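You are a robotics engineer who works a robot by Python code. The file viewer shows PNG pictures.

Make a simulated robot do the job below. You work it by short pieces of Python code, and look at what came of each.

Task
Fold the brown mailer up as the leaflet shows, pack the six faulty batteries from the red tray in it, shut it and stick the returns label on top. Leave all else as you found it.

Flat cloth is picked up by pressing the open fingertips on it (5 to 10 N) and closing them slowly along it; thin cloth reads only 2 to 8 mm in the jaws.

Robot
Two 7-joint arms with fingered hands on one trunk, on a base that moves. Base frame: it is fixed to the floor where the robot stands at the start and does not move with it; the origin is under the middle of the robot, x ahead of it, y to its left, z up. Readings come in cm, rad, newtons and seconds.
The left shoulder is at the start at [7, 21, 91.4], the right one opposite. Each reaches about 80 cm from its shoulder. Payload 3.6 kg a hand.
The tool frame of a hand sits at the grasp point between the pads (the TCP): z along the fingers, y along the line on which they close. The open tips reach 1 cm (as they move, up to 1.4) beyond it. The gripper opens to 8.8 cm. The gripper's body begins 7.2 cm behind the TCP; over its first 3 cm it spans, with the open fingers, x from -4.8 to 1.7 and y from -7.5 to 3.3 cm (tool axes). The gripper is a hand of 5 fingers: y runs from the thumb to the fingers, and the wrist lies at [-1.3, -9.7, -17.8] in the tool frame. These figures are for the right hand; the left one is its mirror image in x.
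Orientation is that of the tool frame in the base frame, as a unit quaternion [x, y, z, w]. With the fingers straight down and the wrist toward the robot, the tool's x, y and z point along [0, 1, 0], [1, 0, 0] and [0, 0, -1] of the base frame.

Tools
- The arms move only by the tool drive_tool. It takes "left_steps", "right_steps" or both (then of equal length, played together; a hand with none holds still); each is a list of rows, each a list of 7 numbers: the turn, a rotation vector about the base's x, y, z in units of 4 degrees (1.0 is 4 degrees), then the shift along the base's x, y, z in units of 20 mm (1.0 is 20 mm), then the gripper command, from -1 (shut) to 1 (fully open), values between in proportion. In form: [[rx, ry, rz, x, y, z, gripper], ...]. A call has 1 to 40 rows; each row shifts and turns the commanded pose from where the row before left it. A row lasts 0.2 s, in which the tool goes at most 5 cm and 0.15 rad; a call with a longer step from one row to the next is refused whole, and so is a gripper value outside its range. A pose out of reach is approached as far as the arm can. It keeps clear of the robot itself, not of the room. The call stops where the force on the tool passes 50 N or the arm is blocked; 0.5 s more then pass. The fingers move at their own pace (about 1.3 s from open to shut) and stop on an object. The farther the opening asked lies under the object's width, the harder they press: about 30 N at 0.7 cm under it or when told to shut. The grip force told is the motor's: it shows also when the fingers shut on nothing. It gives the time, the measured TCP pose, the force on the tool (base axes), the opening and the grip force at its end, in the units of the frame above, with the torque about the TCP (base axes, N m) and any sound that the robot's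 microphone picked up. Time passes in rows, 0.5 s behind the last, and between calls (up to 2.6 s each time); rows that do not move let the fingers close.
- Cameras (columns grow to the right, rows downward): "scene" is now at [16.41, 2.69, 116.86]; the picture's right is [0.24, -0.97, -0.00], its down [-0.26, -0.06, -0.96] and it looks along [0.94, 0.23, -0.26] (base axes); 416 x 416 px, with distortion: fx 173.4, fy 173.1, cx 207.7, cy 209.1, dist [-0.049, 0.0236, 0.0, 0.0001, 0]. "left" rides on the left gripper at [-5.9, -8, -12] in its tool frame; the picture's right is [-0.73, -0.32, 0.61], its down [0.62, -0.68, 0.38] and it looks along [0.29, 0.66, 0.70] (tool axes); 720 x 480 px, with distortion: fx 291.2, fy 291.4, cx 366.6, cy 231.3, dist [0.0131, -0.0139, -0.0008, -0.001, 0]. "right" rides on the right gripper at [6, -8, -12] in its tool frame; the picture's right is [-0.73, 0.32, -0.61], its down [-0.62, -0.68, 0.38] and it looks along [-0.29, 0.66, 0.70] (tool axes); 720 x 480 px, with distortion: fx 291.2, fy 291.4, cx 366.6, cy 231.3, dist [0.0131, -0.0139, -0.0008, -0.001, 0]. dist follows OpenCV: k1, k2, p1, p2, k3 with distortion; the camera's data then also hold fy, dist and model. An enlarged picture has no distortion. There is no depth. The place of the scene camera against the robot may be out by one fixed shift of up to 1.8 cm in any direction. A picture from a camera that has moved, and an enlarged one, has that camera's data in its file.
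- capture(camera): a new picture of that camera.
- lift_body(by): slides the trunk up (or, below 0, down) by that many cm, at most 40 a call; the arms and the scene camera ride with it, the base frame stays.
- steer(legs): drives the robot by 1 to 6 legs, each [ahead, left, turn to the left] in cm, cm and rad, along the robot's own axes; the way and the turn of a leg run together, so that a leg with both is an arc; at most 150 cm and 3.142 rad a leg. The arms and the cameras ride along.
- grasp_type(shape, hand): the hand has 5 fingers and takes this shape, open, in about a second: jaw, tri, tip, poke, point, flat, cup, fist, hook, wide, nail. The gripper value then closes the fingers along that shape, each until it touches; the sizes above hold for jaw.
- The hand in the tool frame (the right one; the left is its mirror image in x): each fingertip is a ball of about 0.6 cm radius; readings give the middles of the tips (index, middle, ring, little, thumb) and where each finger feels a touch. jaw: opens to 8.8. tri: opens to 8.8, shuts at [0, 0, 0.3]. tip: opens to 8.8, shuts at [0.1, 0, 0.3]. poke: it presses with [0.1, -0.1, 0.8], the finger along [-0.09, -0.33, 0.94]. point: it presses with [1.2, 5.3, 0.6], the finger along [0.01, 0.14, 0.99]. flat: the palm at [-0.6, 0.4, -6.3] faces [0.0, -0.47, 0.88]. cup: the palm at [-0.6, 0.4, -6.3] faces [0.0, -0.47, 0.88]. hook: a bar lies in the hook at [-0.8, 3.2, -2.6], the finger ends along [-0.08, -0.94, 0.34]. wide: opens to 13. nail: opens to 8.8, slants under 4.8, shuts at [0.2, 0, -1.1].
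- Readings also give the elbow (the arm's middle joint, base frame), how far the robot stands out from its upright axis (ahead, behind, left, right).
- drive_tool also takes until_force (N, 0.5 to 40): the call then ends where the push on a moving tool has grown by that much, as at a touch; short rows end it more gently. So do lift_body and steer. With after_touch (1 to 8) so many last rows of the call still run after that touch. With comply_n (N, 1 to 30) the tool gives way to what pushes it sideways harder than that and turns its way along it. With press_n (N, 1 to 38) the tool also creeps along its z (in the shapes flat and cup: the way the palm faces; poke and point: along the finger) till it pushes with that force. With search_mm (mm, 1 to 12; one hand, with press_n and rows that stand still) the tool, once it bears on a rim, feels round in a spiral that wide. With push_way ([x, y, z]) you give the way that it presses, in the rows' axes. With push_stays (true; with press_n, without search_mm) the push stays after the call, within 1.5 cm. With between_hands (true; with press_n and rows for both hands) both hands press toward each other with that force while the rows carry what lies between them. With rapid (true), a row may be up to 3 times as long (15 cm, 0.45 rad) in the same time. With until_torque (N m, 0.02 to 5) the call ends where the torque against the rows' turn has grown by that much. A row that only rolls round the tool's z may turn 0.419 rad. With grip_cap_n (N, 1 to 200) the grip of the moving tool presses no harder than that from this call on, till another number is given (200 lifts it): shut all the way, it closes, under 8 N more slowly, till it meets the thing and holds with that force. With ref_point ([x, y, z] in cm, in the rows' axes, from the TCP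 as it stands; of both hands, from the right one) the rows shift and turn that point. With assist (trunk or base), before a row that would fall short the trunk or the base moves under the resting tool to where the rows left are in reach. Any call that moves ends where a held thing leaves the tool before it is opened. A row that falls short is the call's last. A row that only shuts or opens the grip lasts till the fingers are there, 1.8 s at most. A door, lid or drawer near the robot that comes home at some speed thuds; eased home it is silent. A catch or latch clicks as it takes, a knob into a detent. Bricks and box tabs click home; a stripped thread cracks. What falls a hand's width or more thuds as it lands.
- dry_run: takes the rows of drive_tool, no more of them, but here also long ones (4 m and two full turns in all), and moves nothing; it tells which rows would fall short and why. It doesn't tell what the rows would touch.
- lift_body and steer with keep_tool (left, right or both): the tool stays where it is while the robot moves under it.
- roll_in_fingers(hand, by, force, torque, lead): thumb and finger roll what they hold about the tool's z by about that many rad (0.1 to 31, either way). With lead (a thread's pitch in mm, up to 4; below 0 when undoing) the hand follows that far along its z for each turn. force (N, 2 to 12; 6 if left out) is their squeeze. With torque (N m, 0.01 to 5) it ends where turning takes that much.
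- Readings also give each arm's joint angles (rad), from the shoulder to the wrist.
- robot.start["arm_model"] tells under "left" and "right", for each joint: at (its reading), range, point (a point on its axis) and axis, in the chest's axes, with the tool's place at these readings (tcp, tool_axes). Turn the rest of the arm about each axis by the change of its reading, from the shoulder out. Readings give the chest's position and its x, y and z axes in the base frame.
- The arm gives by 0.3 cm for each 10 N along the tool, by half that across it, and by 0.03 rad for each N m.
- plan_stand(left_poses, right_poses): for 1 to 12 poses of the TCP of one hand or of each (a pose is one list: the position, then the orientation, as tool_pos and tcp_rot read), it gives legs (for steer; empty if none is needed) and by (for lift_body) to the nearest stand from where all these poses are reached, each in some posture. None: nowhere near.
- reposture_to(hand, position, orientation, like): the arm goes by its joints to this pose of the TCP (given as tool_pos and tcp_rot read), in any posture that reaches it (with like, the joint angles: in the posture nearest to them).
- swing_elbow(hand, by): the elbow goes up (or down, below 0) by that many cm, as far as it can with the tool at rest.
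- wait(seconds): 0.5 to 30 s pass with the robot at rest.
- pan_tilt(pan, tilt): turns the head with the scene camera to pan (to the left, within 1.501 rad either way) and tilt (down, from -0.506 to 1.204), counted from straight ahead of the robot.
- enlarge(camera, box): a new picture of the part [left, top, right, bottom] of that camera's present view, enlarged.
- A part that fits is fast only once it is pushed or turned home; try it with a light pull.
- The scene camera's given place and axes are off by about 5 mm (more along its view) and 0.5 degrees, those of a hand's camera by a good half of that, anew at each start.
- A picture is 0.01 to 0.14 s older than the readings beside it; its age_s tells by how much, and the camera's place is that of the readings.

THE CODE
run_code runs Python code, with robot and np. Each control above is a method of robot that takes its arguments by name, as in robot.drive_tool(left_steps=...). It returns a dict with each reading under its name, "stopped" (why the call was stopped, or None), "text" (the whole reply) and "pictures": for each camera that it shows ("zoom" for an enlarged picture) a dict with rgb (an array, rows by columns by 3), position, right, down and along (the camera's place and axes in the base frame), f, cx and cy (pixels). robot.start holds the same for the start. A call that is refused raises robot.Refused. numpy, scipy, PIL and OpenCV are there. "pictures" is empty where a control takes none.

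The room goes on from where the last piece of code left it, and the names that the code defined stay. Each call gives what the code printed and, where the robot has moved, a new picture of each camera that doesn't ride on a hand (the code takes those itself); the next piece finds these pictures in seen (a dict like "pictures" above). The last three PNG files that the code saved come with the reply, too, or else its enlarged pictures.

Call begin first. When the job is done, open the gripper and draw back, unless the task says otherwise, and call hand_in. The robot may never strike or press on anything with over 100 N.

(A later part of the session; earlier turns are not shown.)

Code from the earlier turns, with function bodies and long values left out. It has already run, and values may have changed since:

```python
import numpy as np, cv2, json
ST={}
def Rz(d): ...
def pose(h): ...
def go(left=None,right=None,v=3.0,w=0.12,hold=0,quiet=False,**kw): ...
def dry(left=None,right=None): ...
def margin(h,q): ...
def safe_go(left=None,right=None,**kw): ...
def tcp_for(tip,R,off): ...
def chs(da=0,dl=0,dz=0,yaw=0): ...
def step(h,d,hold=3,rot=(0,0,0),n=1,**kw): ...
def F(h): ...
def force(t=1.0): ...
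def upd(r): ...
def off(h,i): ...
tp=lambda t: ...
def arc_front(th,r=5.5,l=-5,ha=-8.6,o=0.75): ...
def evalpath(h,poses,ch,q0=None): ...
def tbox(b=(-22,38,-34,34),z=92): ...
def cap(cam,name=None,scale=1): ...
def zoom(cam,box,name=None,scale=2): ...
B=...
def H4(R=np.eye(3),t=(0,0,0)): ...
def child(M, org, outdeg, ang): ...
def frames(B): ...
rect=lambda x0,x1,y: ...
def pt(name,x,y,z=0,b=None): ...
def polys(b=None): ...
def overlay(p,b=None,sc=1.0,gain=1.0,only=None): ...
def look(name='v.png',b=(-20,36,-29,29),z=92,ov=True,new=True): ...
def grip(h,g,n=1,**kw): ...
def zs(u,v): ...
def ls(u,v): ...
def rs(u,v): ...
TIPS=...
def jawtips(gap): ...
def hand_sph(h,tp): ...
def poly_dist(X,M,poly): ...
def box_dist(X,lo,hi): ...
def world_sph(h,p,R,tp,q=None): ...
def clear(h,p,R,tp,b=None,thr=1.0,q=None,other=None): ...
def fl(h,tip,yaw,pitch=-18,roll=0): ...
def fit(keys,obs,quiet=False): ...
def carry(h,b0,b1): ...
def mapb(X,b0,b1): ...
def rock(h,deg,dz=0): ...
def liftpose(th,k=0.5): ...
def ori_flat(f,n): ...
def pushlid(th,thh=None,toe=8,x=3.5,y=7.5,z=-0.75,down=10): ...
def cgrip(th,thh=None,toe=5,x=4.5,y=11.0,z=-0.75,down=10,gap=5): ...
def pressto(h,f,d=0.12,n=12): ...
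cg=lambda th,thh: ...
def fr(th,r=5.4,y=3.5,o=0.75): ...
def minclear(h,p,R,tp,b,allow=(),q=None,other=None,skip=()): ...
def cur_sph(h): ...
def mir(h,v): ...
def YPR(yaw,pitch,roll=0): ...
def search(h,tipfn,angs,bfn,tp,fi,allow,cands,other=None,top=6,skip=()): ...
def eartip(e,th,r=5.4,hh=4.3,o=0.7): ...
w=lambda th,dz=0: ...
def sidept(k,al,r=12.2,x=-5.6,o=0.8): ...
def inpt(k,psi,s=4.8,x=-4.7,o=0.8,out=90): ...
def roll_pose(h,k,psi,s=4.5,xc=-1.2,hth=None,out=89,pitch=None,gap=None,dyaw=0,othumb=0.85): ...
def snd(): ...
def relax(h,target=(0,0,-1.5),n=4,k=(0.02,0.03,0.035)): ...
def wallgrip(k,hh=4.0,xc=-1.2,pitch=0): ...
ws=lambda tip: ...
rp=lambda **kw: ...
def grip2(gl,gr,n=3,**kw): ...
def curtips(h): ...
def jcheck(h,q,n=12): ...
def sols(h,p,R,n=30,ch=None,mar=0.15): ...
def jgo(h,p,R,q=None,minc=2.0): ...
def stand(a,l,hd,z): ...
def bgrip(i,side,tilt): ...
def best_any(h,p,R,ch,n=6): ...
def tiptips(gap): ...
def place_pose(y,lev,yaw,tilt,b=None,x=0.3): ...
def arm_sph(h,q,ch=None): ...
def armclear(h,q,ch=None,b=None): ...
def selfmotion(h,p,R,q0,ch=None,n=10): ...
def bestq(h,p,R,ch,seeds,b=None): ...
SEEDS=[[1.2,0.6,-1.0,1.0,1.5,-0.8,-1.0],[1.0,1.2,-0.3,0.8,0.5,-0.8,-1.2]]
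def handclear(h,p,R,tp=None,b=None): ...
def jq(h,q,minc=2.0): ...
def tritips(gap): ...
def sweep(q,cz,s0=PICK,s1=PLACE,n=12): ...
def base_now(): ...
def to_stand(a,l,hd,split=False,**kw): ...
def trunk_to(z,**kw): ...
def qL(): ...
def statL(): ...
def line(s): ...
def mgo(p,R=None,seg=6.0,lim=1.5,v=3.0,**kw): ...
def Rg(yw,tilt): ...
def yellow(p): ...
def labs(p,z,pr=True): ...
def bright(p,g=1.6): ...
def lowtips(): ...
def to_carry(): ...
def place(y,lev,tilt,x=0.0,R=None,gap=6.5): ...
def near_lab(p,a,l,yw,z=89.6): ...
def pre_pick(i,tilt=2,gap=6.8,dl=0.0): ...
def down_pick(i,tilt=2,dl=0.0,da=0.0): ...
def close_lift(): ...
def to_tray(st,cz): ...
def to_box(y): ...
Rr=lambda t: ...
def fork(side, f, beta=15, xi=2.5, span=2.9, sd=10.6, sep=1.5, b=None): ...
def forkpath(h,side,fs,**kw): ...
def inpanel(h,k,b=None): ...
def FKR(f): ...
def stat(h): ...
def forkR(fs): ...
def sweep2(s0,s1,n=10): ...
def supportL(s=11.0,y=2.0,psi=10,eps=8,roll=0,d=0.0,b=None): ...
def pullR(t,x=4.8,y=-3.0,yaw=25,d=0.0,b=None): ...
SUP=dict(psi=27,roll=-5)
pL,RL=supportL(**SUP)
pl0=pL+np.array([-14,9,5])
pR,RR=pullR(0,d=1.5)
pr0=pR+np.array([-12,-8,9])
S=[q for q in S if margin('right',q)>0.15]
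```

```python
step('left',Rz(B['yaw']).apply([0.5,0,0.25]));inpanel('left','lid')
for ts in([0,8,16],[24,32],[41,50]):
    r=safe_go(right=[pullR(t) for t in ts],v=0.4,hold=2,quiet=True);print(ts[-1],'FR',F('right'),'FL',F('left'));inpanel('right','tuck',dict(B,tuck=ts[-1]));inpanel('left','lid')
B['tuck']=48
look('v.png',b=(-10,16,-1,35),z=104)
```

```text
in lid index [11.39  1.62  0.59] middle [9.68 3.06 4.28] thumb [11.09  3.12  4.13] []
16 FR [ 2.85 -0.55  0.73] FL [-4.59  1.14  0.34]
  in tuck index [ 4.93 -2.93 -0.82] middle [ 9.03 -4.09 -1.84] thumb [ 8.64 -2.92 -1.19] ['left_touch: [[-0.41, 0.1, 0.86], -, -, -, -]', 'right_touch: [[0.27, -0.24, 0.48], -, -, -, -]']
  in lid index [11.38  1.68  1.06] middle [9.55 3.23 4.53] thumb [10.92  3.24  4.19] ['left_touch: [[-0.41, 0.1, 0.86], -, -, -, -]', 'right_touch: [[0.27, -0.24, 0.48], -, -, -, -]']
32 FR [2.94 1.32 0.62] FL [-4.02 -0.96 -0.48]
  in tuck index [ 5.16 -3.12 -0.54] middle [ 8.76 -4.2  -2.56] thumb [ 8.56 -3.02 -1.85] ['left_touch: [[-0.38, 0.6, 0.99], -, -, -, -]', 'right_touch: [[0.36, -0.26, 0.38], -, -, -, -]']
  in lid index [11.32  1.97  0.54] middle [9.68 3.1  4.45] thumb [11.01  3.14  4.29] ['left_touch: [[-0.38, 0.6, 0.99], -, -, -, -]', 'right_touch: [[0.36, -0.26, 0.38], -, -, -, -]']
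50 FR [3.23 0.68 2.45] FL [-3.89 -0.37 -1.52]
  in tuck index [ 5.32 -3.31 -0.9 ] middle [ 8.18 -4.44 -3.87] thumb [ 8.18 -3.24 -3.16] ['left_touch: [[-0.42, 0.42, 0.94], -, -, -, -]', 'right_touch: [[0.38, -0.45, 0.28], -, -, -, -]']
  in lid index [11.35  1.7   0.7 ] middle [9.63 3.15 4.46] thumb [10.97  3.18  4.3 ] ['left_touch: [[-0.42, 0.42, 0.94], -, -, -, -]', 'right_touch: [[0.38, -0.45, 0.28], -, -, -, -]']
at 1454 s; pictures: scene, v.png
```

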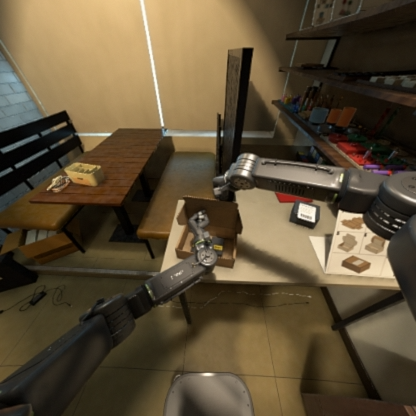

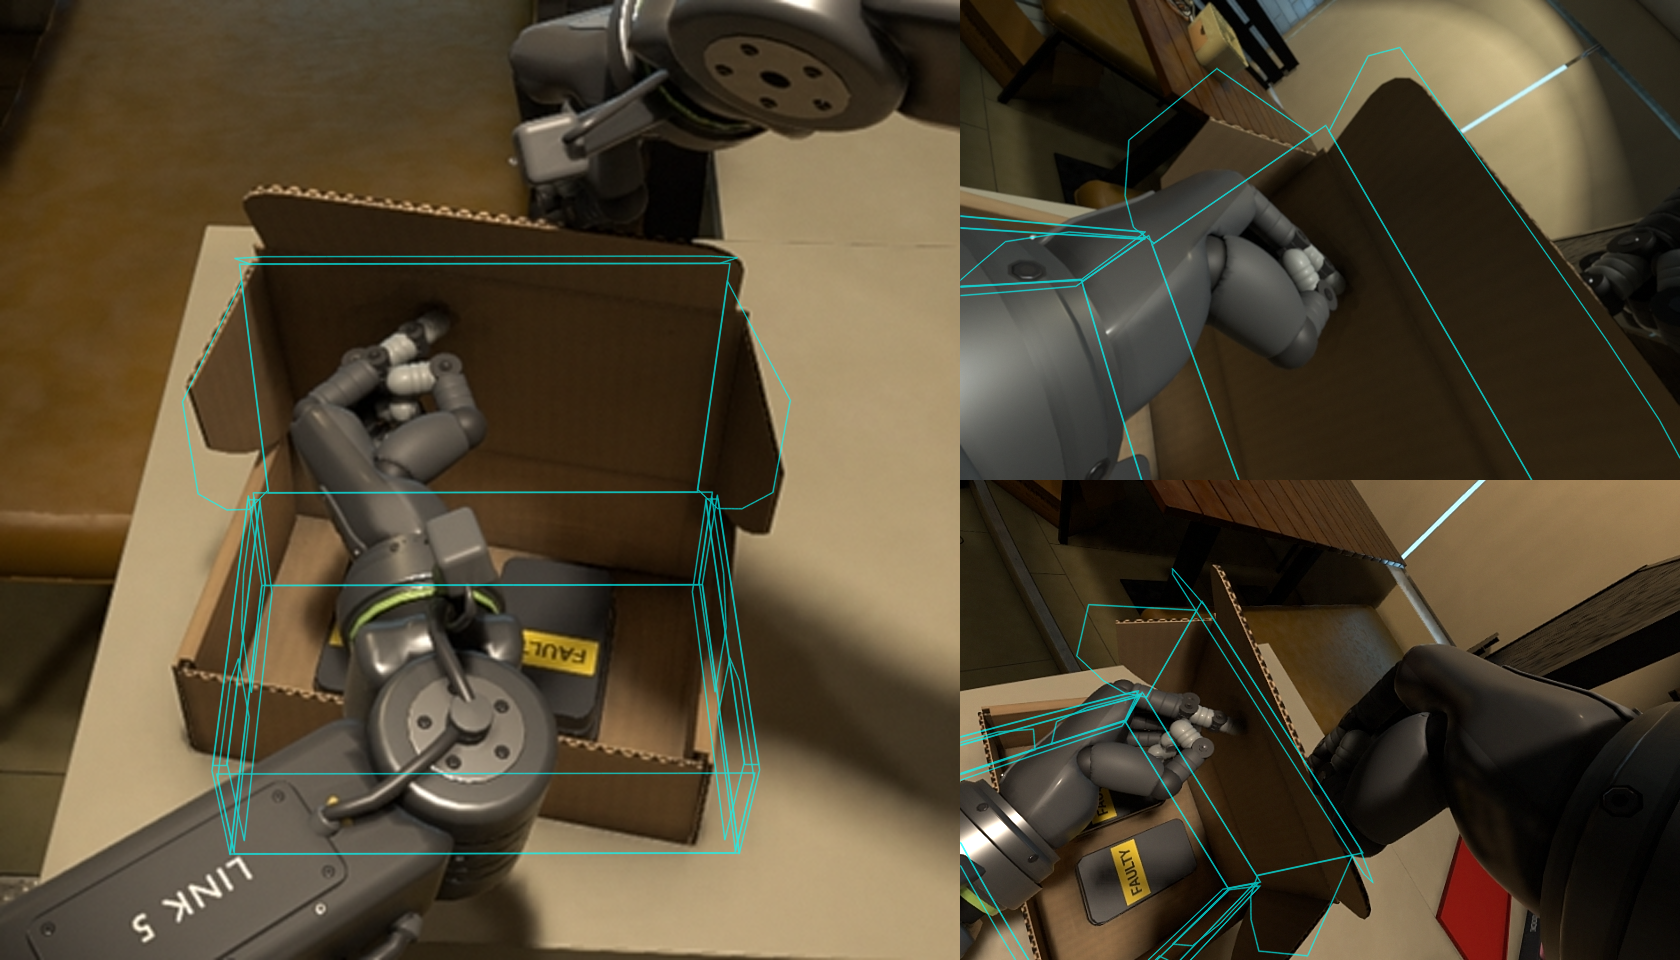

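```python
B.update(yaw=-9,lid=10,tuck=30,a=2)
fit(['a','l','yaw','lid','tuck','fL','fR'],[(('front',7.15,-11.7),zs(176,667)),(('front',7.15,11.7),zs(710,766)),(('front',0,-11.7),zs(192,749)),(('front',0,11.7),zs(696,842)),
 (('lid',14.7,10.8),zs(256,249)),(('lid',14.7,-10.8),zs(748,312)),(('tuck',6.4,9.0),zs(262,188)),(('fL',6.1,-12),zs(189,380)),(('fR',6.1,12),zs(783,470)),(('fR',6.1,6.3),zs(769,531)),(('fL',6.1,-6.3),zs(208,446))])
inpanel('right','tuck');inpanel('left','lid')
look('v.png',b=(-10,16,-1,35),z=104,new=False)
```

```text
{'a': 2.56, 'l': 17.86, 'yaw': -9.29, 'lid': 13.47, 'tuck': 15.05, 'fL': 70.38, 'fR': 65.9} res [ 2.4  0.7 -2.3 -1.2  4.   1.1 -3.2  0.7 -0.3 -1.2 -0.5  0.8  0.8  0.2 -1.1  0.2  0.4 -1.1 -0.5  0.8  0.5  0.9]
  in tuck index [ 4.9  -3.31 -0.2 ] middle [ 8.56 -4.44 -2.1 ] thumb [ 8.4  -3.37 -1.22] ['left_touch: [[-0.42, 0.42, 0.94], -, -, -, -]', 'right_touch: [[0.38, -0.45, 0.28], -, -, -, -]']
  in lid index [11.79  2.11  1.08] middle [11.    2.75  5.34] thumb [12.27  2.83  4.9 ] ['left_touch: [[-0.42, 0.42, 0.94], -, -, -, -]', 'right_touch: [[0.38, -0.45, 0.28], -, -, -, -]']
at 1454 s; pictures: v.png
```

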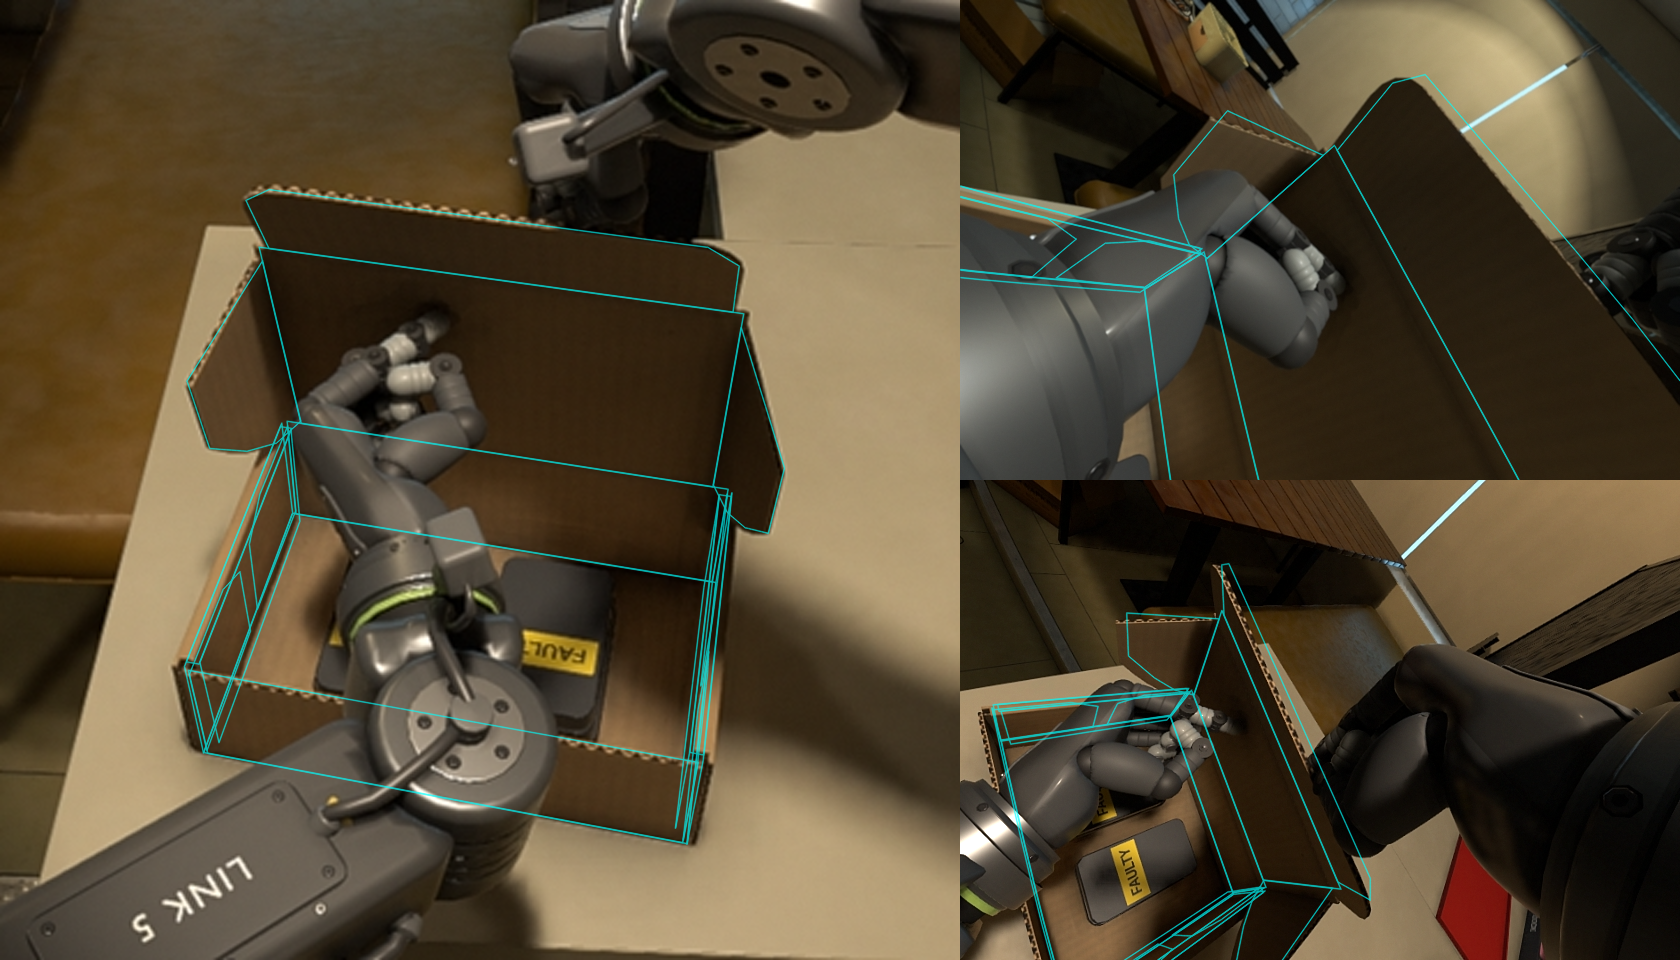

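```python
p0,R0=pose('right');go(right=(p0+Rz(B['yaw']).apply([4.5,0,1.2]),R0),v=0.5,hold=2)
look('v.png',b=(-10,18,-1,35),z=104)
```

```text
>> right joints allow a turn about the tool's z of: [1.571, -1.047] | right_touch: [[0.58, -0.59, 0.18], -, -, -, -]
right: p[  9.43  13.07 115.71] z[ 0.08  0.04 -1.  ] y[0.88 0.46 0.08] F[0.09 0.03 0.8 ] gap 0.0 gf 0.1 elbow[-20.32 -14.29 135.09]
   right off by [-0.22 -0.21 -0.03] 0.2 deg
at 1458 s; pictures: scene, v.png
```

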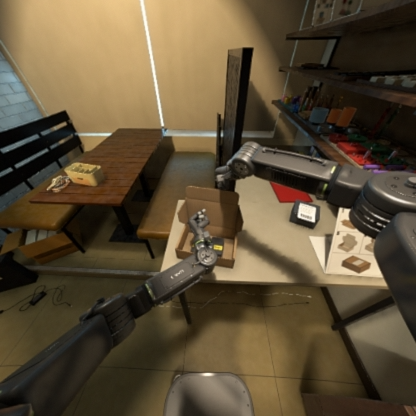

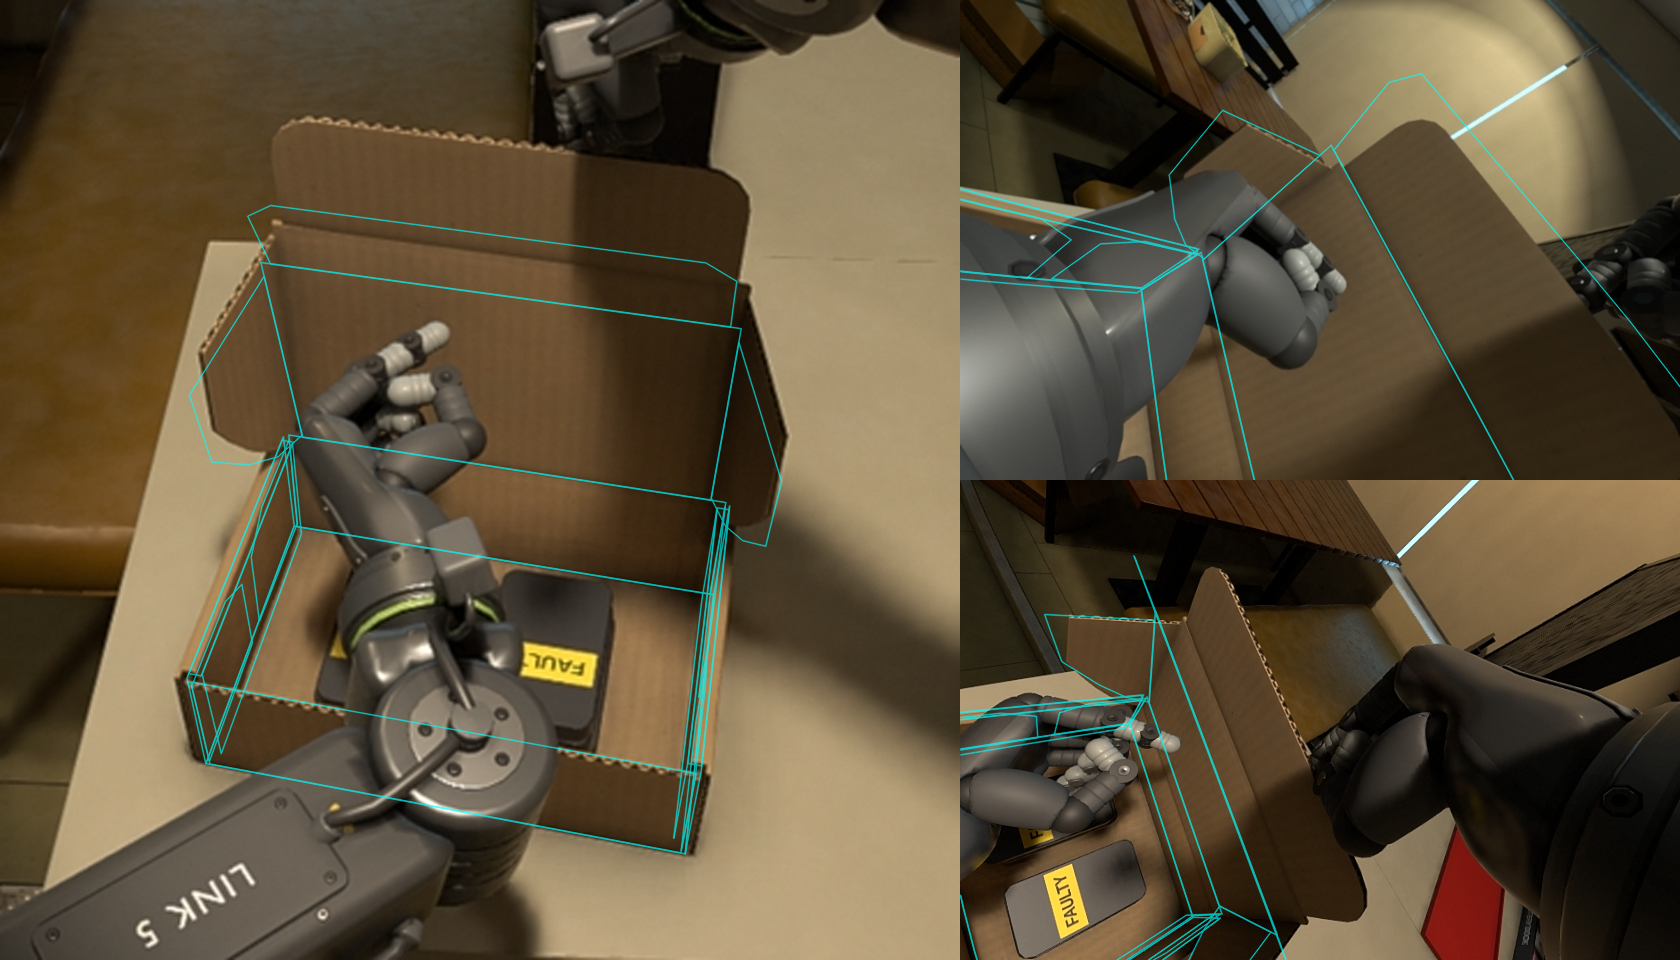

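```python
B.update(lid=5,tuck=4)
fit(['lid','tuck'],[(('lid',14.7,10.8),zs(274,223)),(('lid',14.7,-10.8),zs(748,288)),(('tuck',6.4,9.0),zs(300,119)),(('tuck',6.4,-9.0),zs(716,169))])
def supp(s,y,lid,d=0.0):
    b=dict(B,lid=lid);return tcp_for(pt('lid',s,y,0.78+d,b),RL,np.array([-0.2,0.2,0.35])),RL
def pull2(t,lid,x=5.0,y=0.0,d=0.0):
    b=dict(B,tuck=t,lid=lid);R=YPR(27.5,np.interp(t+lid,[0,110],[0,-15]))
    return tcp_for(pt('tuck',x,y,-0.78-d,b),R,np.array([0.23,0.3,0.4])),R
Y=0.0
safe_go(right=[(pose('right')[0]+[1,0,0],None),pull2(B['tuck'],B['lid'],y=Y,d=0.7)],v=0.8,quiet=True)
safe_go(left=supp(13.3,Y,9),v=0.6);inpanel('left','lid',dict(B,lid=9));stat('left')
def pullseq(seq):
    for t,ld in seq:
        r=safe_go(right=pull2(t,ld,y=Y),v=0.4,hold=2,quiet=True);print(t,'FR',F('right'),'FL',F('left'))
pullseq([(8,9),(20,9),(32,9),(44,9)])
B.update(lid=9,tuck=42);inpanel('right','tuck');inpanel('left','lid')
look('v.png',b=(-10,18,-1,35),z=104)
```

```text
{'lid': 4.04, 'tuck': 1.87} res [-0.7  0.2  0.5 -0.4 -1.2 -0.5  3.2  0.5]
  >> left joints allow a turn about the tool's z of: [0.873, -2.269]
left: p[  7.73  17.05 108.05] z[ 0.9  -0.41  0.13] y[ 0.42  0.9  -0.09] F[0.6  0.11 0.3 ] gap 0.04 gf 0.0 elbow[-31.53  36.99 109.59]
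  in lid index [13.04 -0.01  1.  ] middle [12.03  0.63  4.99] thumb [13.32  0.71  4.63] []
   left q [ 0.66  0.09 -1.1   1.23 -1.04 -1.13 -2.9 ] margin 0.1 elbow [-31.53  36.99 109.59] arm (8.0, 'front0') hand (1.44, 'lid/f0')
8 FR [ 1.13 -0.48 -0.02] FL [-1.12  0.57  0.1 ]
20 FR [ 3.78  0.79 -0.01] FL [-4.57  0.96 -0.23]
32 FR [5.2  0.97 0.87] FL [-6.47  0.7   0.34]
44 FR [4.63 0.48 2.2 ] FL [-6.47 -0.75  0.46]
  in tuck index [ 5.59 -0.27 -0.34] middle [ 8.02 -1.42 -3.5 ] thumb [ 8.19 -0.34 -2.64] ['left_touch: [[-0.36, 0.17, 0.87], -, -, -, -]', 'right_touch: [[0.45, -0.49, 0.67], -, -, -, -]']
  in lid index [13.33  0.04  1.09] middle [12.19  0.49  5.16] thumb [13.5   0.61  4.79] ['left_touch: [[-0.36, 0.17, 0.87], -, -, -, -]', 'right_touch: [[0.45, -0.49, 0.67], -, -, -, -]']
at 1468 s; pictures: scene, v.png
```

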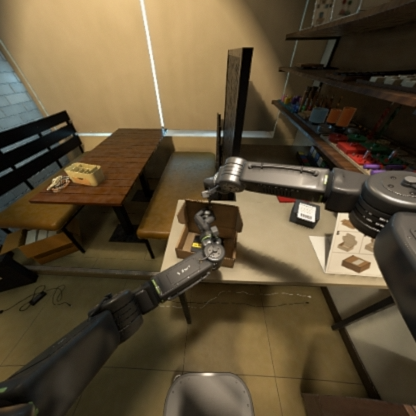

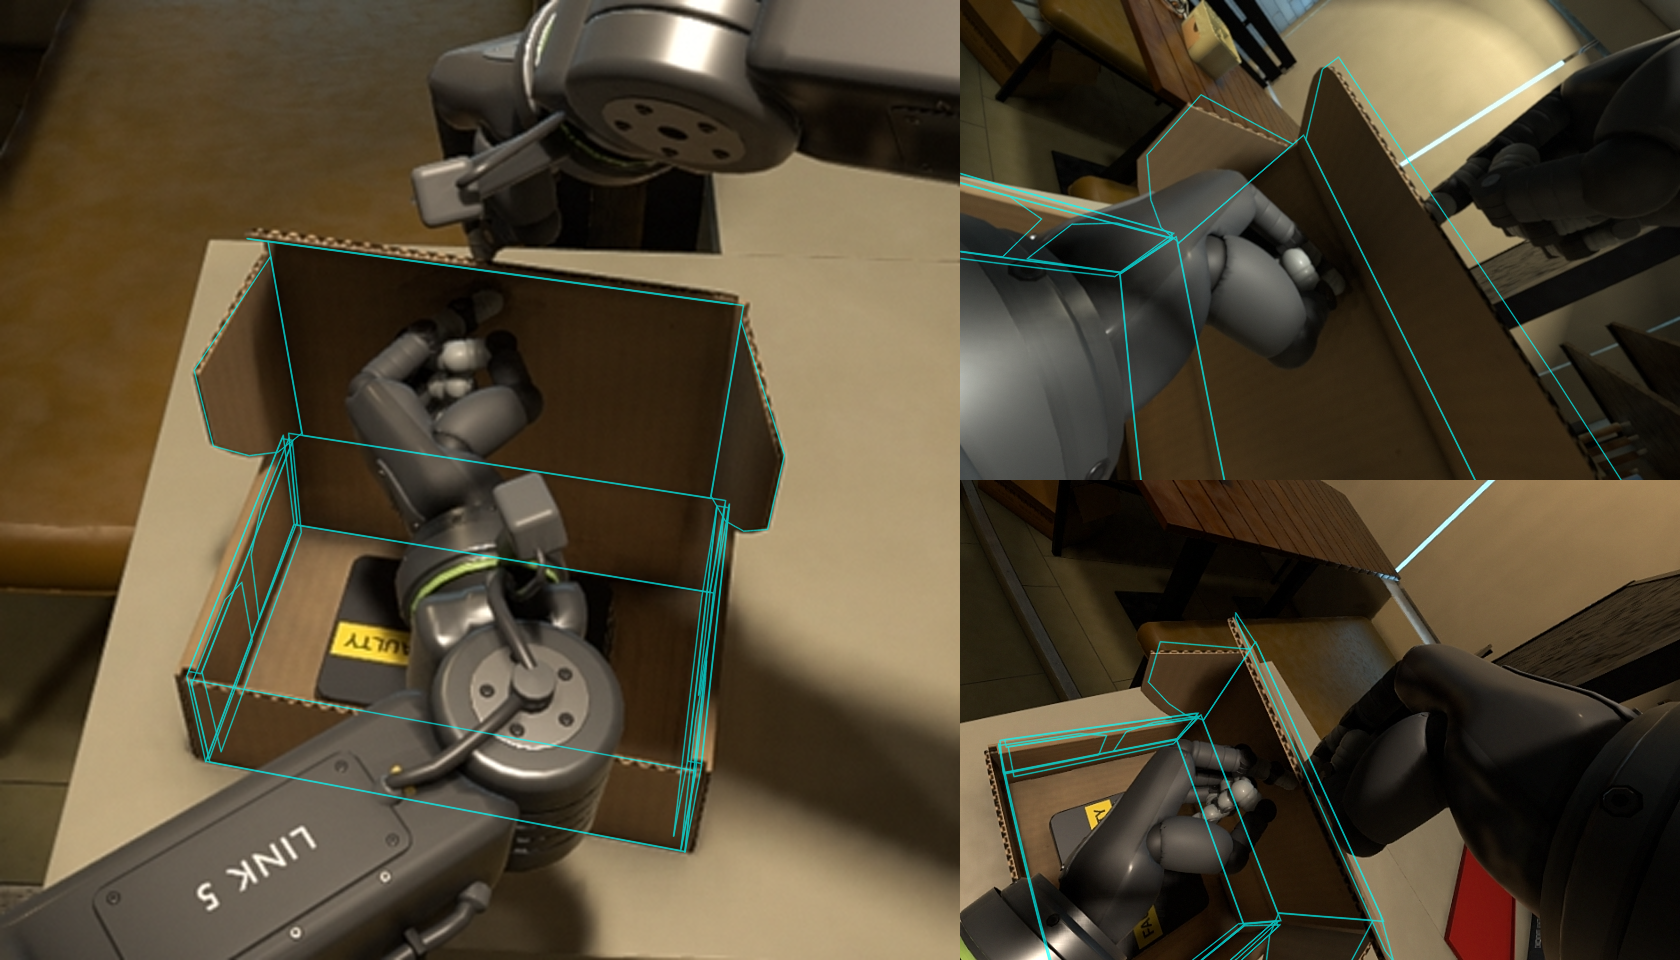

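```python
for t,s in((54,13.2),(64,12.6),(74,11.8),(84,11.2)):
    r=safe_go(left=supp(s,Y,9),right=pull2(t,9,y=Y,x=4.7),v=0.35,hold=2,quiet=True);print(t,'FR',F('right'),'FL',F('left'))
B.update(tuck=82);inpanel('right','tuck');inpanel('left','lid')
look('v.png',b=(-10,18,-1,35),z=104)
```

```text
54 FR [3.92 0.55 2.86] FL [-5.43  2.02 -0.73]
64 FR [0.96 0.76 4.46] FL [-2.94 -0.17  0.55]
74 FR [ 1.78 -1.46  3.53] FL [-3.93  0.87  0.89]
84 FR [-0.23  0.42  3.25] FL [-0.45 -0.04  0.26]
  in tuck index [ 5.96 -0.66 -0.86] middle [ 5.56 -1.8  -4.6 ] thumb [ 6.22 -0.69 -4.06] ['left_touch: [[-0.48, 0.28, 0.89], -, -, -, -]', 'right_touch: [[0.57, -0.87, 0.48], -, -, -, -]']
  in lid index [11.27 -0.11  0.97] middle [10.11  0.45  5.06] thumb [11.46  0.56  4.74] ['left_touch: [[-0.48, 0.28, 0.89], -, -, -, -]', 'right_touch: [[0.57, -0.87, 0.48], -, -, -, -]']
at 1474 s; pictures: scene, v.png
```

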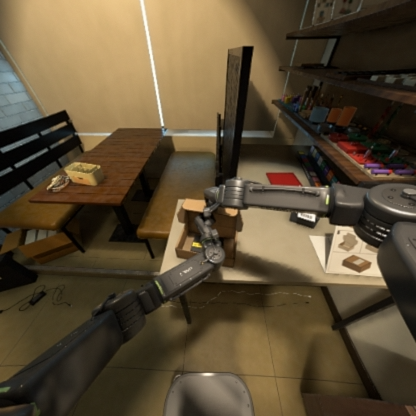

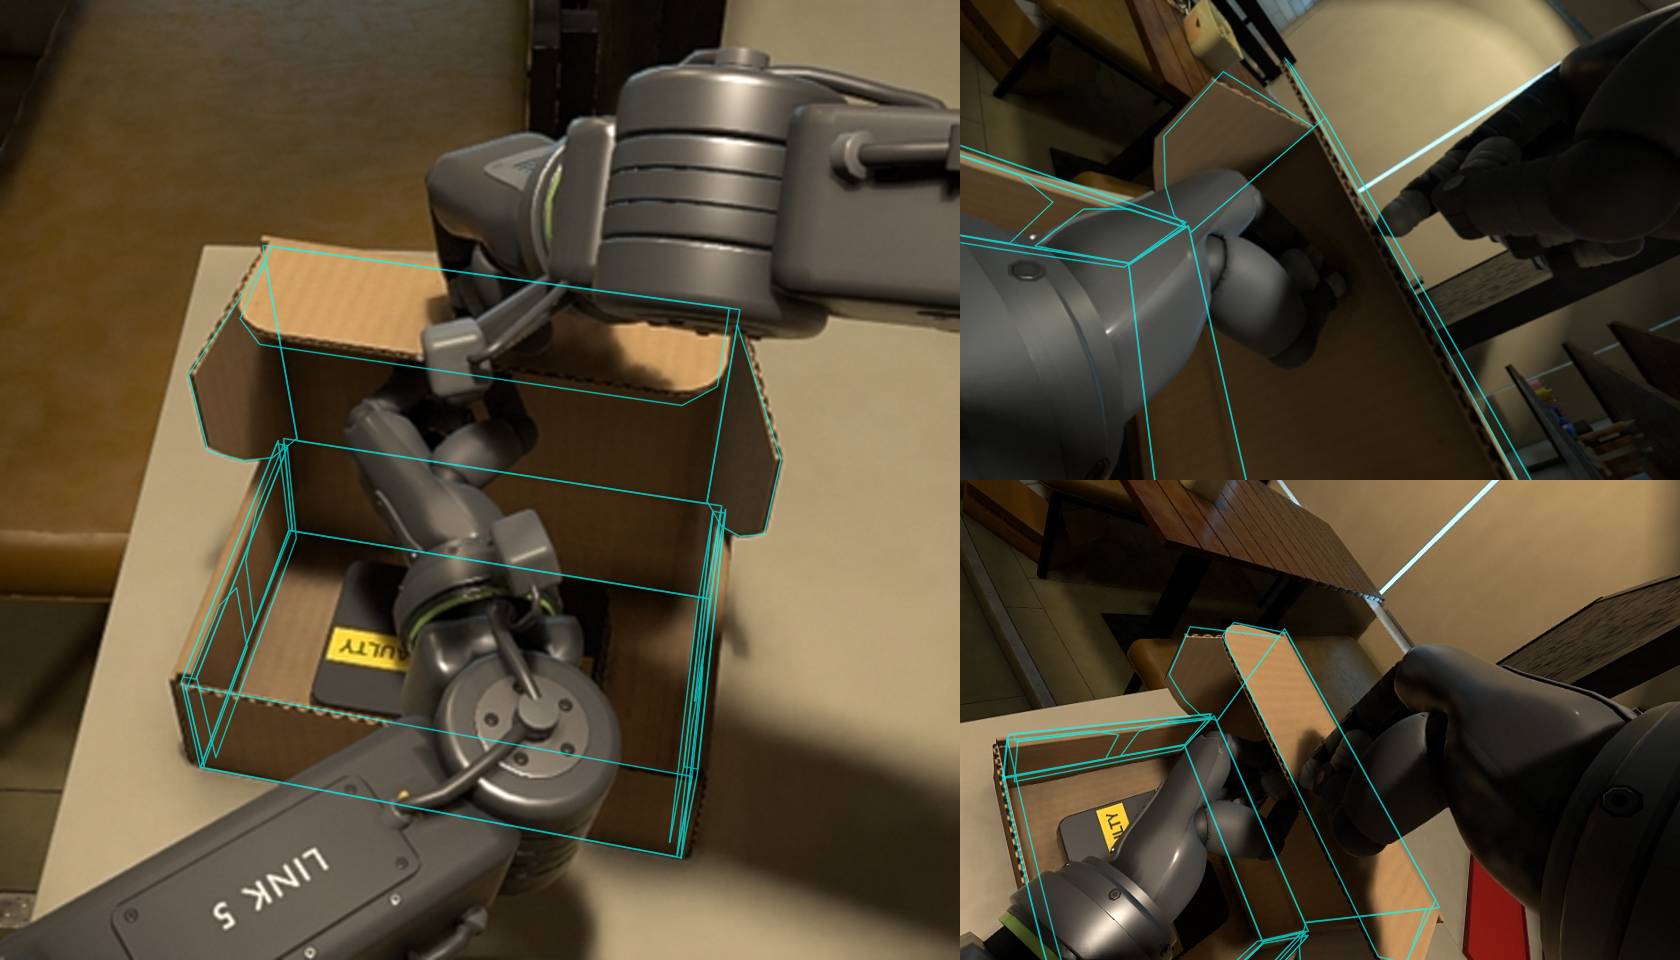

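```python
pl_,_=pose('left')
safe_go(left=[(pl_+[-5,0.5,-0.5],RL),(pl_+[-12,4,0.5],RL)],v=1,quiet=True);print(F('right'));stat('left')
safe_go(left=(pl_+[-17,14,3],RL),v=2,quiet=True);stat('left')
def tipgo(h,tip,R,i=0,**kw):
    o=np.array(ST[h+'_fingertips'][i]);return safe_go(**{h:(tcp_for(tip,R,o),R)},**kw)
for t,pi_,x in((84,-24,5.2),(88,-32,4.9),(96,-34,4.9),(104,-36,4.9)):
    b=dict(B,tuck=t,lid=9);tipgo('right',pt('tuck',x,-0.3,-0.8,b),YPR(22,pi_),v=0.3,w=0.04,hold=2,quiet=True);print(t,F('right'));inpanel('right','tuck',b)
B.update(tuck=102)
look('v.png',b=(-10,18,-1,35),z=104)
```

```text
[-0.72  1.13  2.3 ]
   left q [ 0.37  0.32 -1.1   1.72 -1.15 -1.26 -3.  ] margin -0.0 elbow [-40.23  43.45 105.55] arm (15.8, 'table0') hand (6.58, 'front/f3')
   left q [ 0.23  0.69 -1.02  2.08 -1.09 -1.26 -2.98] margin 0.02 elbow [-45.38  53.96 108.46] arm (21.0, 'table0') hand (9, '')
84 [-0.69 -0.44  3.2 ]
  in tuck index [ 5.13 -0.4  -0.64] middle [ 5.7  -2.03 -4.41] thumb [ 6.17 -0.81 -3.94] ['right_touch: [[0.59, -0.39, 0.74], -, -, -, -]']
88 [-0.74 -0.95  3.03]
  in tuck index [ 4.69 -0.15 -0.8 ] middle [ 5.57 -2.13 -4.37] thumb [ 6.02 -0.87 -3.97] ['right_touch: [[0.59, -0.34, 0.73], -, -, -, -]']
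96 [-0.26  0.66  3.1 ]
  in tuck index [ 5.08 -0.19 -0.94] middle [ 5.63 -2.28 -4.46] thumb [ 6.11 -1.01 -4.13] ['right_touch: [[0.41, -0.34, 0.76], -, -, -, -]']
104 [-0.7   1.32  3.23]
  in tuck index [ 5.18 -0.47 -0.91] middle [ 5.14 -2.54 -4.34] thumb [ 5.65 -1.26 -4.09] ['right_touch: [[-0.07, -0.64, 0.5], -, -, -, -]']
at 1485 s; pictures: scene, v.png
```

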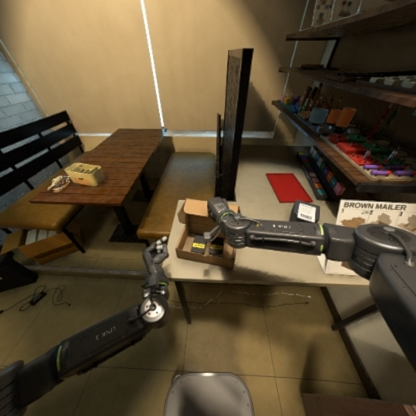

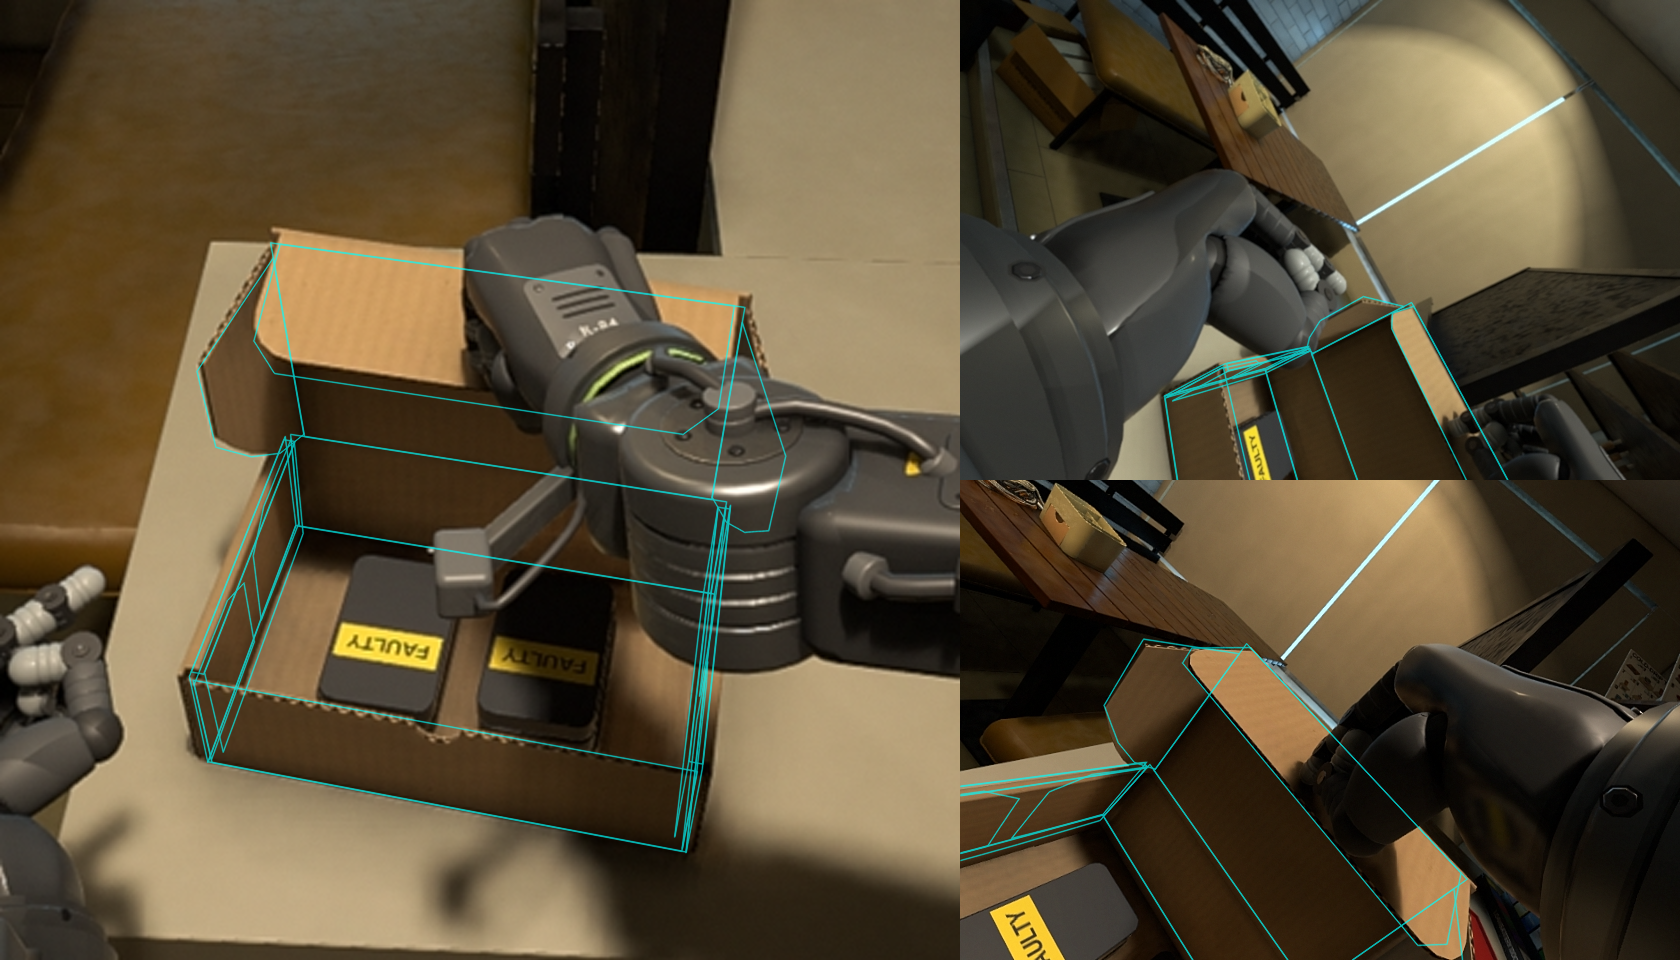

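```python
for t in(90,76,60):
    b=dict(B,tuck=t,lid=7);tipgo('right',pt('tuck',5.0,-0.3,-0.8,b),YPR(22,-33),v=0.6,hold=2,quiet=True);print(t,F('right'))
p0,R0=pose('right');safe_go(right=[(p0+[-1,0,4],R0),(p0+[-4,-16,6],YPR(45,-25))],v=2,quiet=True);stat('right')
B.update(tuck=70,lid=4)
look('v.png',b=(-10,18,-1,35),z=102)
```

```text
90 [-0.41 -0.23  1.14]
76 [ 0.07 -0.63  0.91]
60 [-0.   -0.27 -0.05]
   right q [ 2.24  0.83 -2.56  1.83  0.92  0.06  0.98] margin 0.01 elbow [-30.46 -26.54 144.56] arm (24.5, 'leaflet0') hand (9, '')
at 1492 s; pictures: scene, v.png
```

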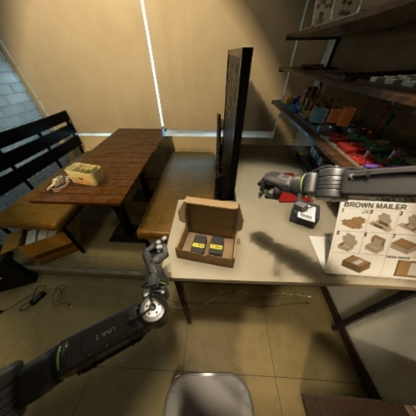

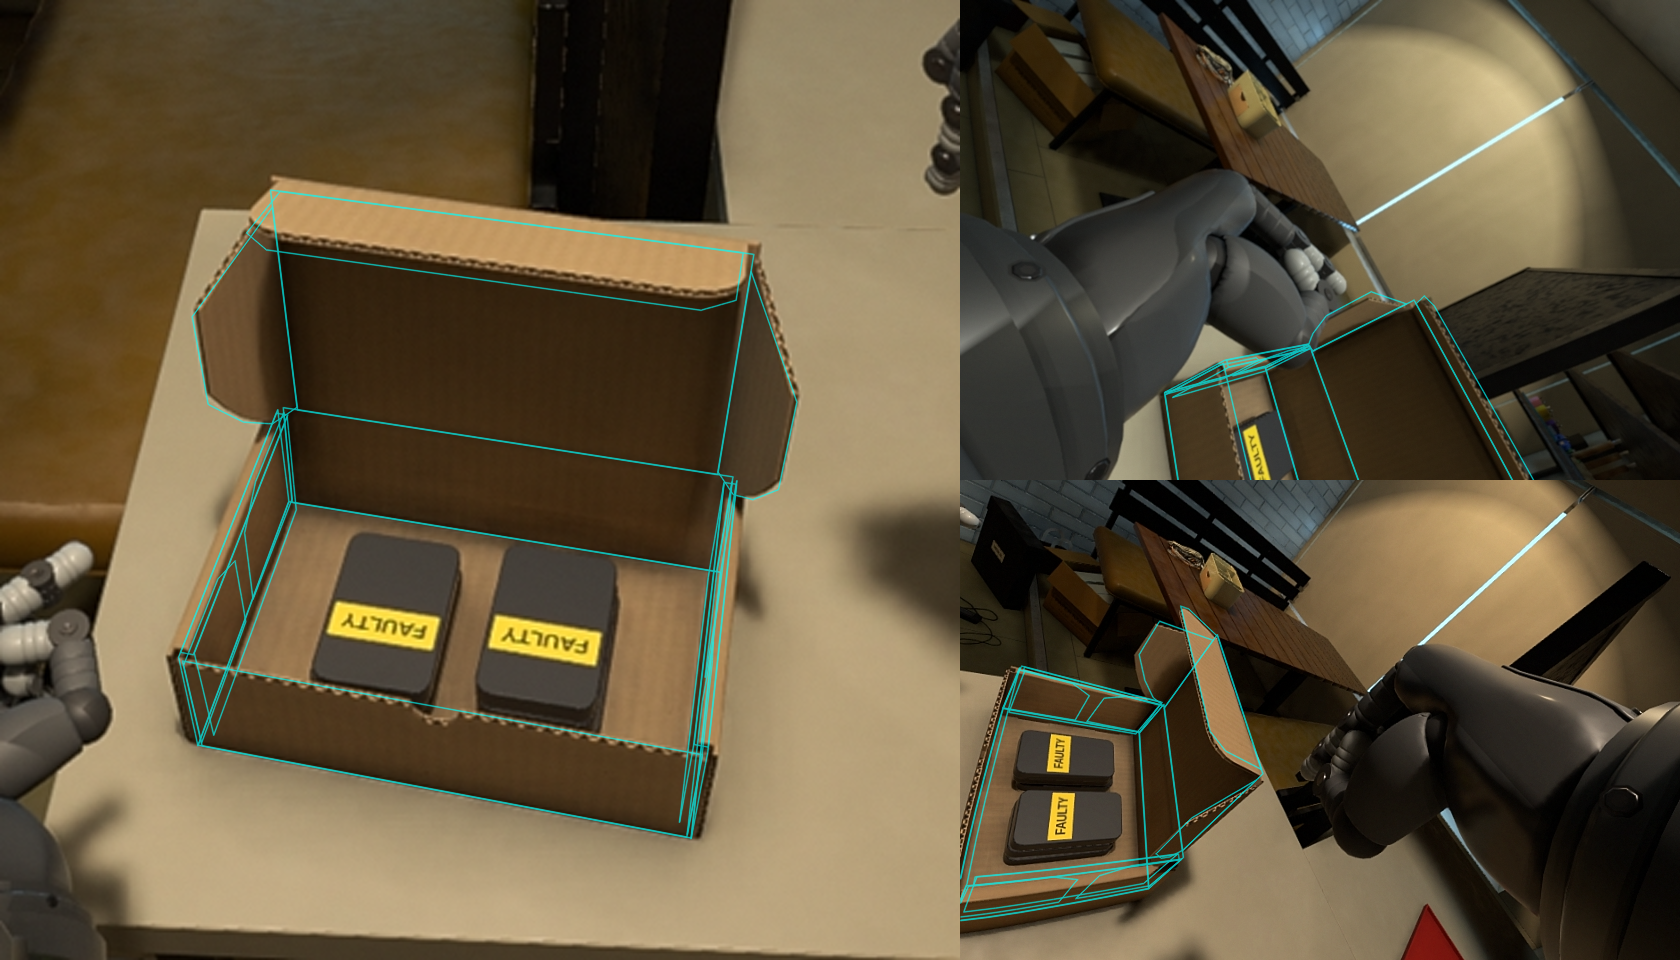

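```python
B.update(tuck=69,lid=3.5)
def flapush(side,f,lam,x=3.8,s=10.8,d=0.0,yaw=42,pitch=-45,o=None,b=None):
    b=dict(b or B,lid=lam);b['f'+side]=f;sg=1 if side=='R' else -1;h='right' if side=='R' else 'left'
    R=YPR(b['yaw']+sg*yaw,pitch);o=mir(h,np.array([0.2,0.3,0.4])) if o is None else o
    return tcp_for(pt('f'+side,x,sg*s,-0.78-d,b),R,o),R
ST2=(-52.5,26.5,-9.3,131)
for yaw,pitch in((42,-45),(50,-40),(55,-50)):
  print(yaw,pitch)
  for f,lam in((68,4),(98,4),(98,30),(98,58)):
    b=dict(B,lid=lam,fL=f,fR=f);o=[]
    for side,h in(('L','left'),('R','right')):
        p,R=flapush(side,f,lam,yaw=yaw,pitch=pitch);r=bestq(h,p,R,stand(*ST2),SEEDS,b);o.append((r[1],r[2]))
    print('  ',f,lam,clear('right',p,R,TIPS['poke'],b,thr=1.3),o,r[3])
```

```text
42 -45
   68 4 fR/f0:0.0 fR/thumb:1.0 [(0.84, (14.6, 'fL0')), (0.83, (14.6, 'fR0'))] [ 0.34  0.5  -0.31  1.68  1.36 -0.57 -0.75]
   98 4 tuck/f0:1.0 tuck/f1:0.9 fR/f0:-0.0 [(0.8, (15.7, 'tuck0')), (0.8, (15.7, 'tuck0'))] [ 0.62  0.8  -0.88  1.72  1.29 -0.15 -0.33]
   98 30 lid/f1:0.7 tuck/f0:0.6 tuck/f1:0.8 fR/f0:-0.0 fR/f1:1.3 [(0.69, (14.3, 'tuck0')), (0.69, (14.3, 'tuck0'))] [ 0.41  0.82 -0.77  1.82  1.12 -0.13 -0.26]
   98 58 lid/f0:0.3 lid/f1:0.6 tuck/f0:0.8 fR/f0:-0.1 fR/f1:0.6 [(0.72, (13.6, 'tuck0')), (0.72, (13.0, 'table0'))] [ 1.06  0.95 -1.82  1.79  1.72  0.49 -0.55]
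50 -40
   68 4 fR/f0:0.0 fR/thumb:1.3 [(0.93, (14.9, 'fL0')), (0.92, (14.9, 'fR0'))] [ 0.7   0.81 -0.86  1.59  1.91 -0.39 -0.93]
   98 4 tuck/f0:0.8 tuck/f1:0.4 fR/f0:-0.0 [(0.88, (15.4, 'tuck0')), (0.88, (15.4, 'tuck0'))] [ 0.64  0.76 -0.79  1.63  1.71 -0.4  -0.78]
   98 30 lid/f1:0.1 lid/f2:1.2 tuck/f0:0.4 tuck/f1:0.4 fR/f0:-0.0 fR/f1:0.8 [(0.76, (14.4, 'tuck0')), (0.75, (14.4, 'tuck0'))] [ 0.7   0.92 -1.08  1.76  1.99 -0.15 -0.96]
   98 58 lid/f0:0.0 lid/f1:0.4 tuck/f0:0.7 fR/f0:-0.3 fR/f1:0.4 [(0.78, (14.1, 'tuck0')), (0.77, (13.9, 'table0'))] [ 0.43  0.85 -0.86  1.74  2.01 -0.21 -1.17]
55 -50
   68 4 fR/f0:0.0 [(0.73, (15.2, 'fL0')), (0.75, (15.2, 'fR0'))] [ 0.48  0.6  -0.47  1.46  2.06 -0.66 -1.32]
   98 4 tuck/f1:1.1 fR/f0:-0.0 [(0.77, (16.4, 'fL0')), (0.79, (16.4, 'fR0'))] [ 0.46  0.57 -0.47  1.51  1.99 -0.63 -1.27]
   98 30 lid/f1:1.0 tuck/f0:1.0 tuck/f1:1.0 fR/f0:-0.0 [(0.82, (15.5, 'tuck0')), (0.83, (14.9, 'table0'))] [ 0.3   0.61 -0.44  1.63  2.02 -0.58 -1.34]
   98 58 lid/f0:0.7 lid/f1:0.7 tuck/f0:1.1 fR/f0:-0.0 fR/f1:0.7 [(0.77, (14.5, 'table0')), (0.78, (10.4, 'table0'))] [ 0.17  0.55 -0.38  1.59  2.07 -0.63 -1.52]
at 1492 s; pictures: none, as the robot has not moved
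```

```python
FP=dict(yaw=58,pitch=-52)
for f,lam in((68,4),(98,4),(98,30),(98,58)):
    b=dict(B,lid=lam,fL=f,fR=f);p,R=flapush('R',f,lam,**FP);print(f,lam,clear('right',p,R,TIPS['poke'],b,thr=1.3),bestq('right',p,R,stand(*ST2),SEEDS,b)[1::2])
ST2b=(-52.5-22*np.cos(np.radians(9.3)),26.5+22*np.sin(np.radians(9.3)),-9.3)
to_stand(-76,17,2.4);print(sweep2(base_now(),ST2b));to_stand(*ST2b)
QP={}
for side,h in(('L','left'),('R','right')):
    p,R=flapush(side,68,4,d=4,**FP);S=selfmotion(h,p,R,[0.48,0.6,-0.47,1.46,2.06,-0.66,-1.32],stand(*ST2[:3],133))
    q=min(S,key=lambda q:abs(q[2]+0.55));QP[h]=q;print(h,np.round(q,2),jcheck(h,q,24))
for h in('left','right'):
    try: jq(h,QP[h],4)
    except robot.Refused as e:
        print(e);q0=np.array(ST[h+'_joint angles']);jq(h,(q0+QP[h])/2,4);jq(h,QP[h],4)
```

```text
68 4 fR/f0:0.0 (0.66, array([ 0.5 ,  0.57, -0.45,  1.39,  2.13, -0.76, -1.42]))
98 4 tuck/f1:1.2 fR/f0:-0.0 (0.7, array([ 0.47,  0.54, -0.45,  1.44,  2.07, -0.72, -1.37]))
98 30 lid/f1:1.1 tuck/f0:1.2 tuck/f1:1.2 fR/f0:-0.0 (0.74, array([ 0.31,  0.58, -0.41,  1.56,  2.1 , -0.68, -1.44]))
98 58 lid/f0:0.8 lid/f1:0.8 tuck/f0:1.3 fR/f0:-0.0 fR/f1:0.8 (0.69, array([ 0.19,  0.52, -0.36,  1.53,  2.13, -0.72, -1.6 ]))
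base [-75.87  17.5    2.67] chest [-75.66  17.39 132.85] stopped None
{'left': (9, ''), 'right': (9, '')}
base [-74.61  29.64  -9.82] chest [-73.93  29.64 132.93] stopped None
left [ 0.57  0.61 -0.5   1.19  2.33 -0.86 -1.6 ] (5.27, 'table/f0')
right [ 0.57  0.6  -0.51  1.2   2.32 -0.84 -1.59] (9, '')
jgo [ 0.57  0.61 -0.5   1.19  2.33 -0.86 -1.6 ] clear (5.32, 'table/f0')
left: p[-10.56  36.44 105.85] z[ 0.29 -0.73 -0.62] y[ 0.24 -0.57  0.79] F[-0.13  0.06  1.1 ] gap 0.04 gf 0.0 elbow[-45.58  62.18 111.71]
   q [0.539, 0.585, -0.429, 1.206, 2.25, -0.883, -1.557]
jgo [ 0.57  0.6  -0.51  1.2   2.32 -0.84 -1.59] clear (9, '')
right: p[-16.2    2.75 105.77] z[ 0.52  0.59 -0.62] y[0.41 0.46 0.79] F[-1.43  0.13 -0.7 ] gap 0.0 gf 0.0 elbow[-57.82 -10.74 111.77]
   q [0.543, 0.578, -0.449, 1.206, 2.26, -0.866, -1.569]
at 1504 s; pictures: scene
```

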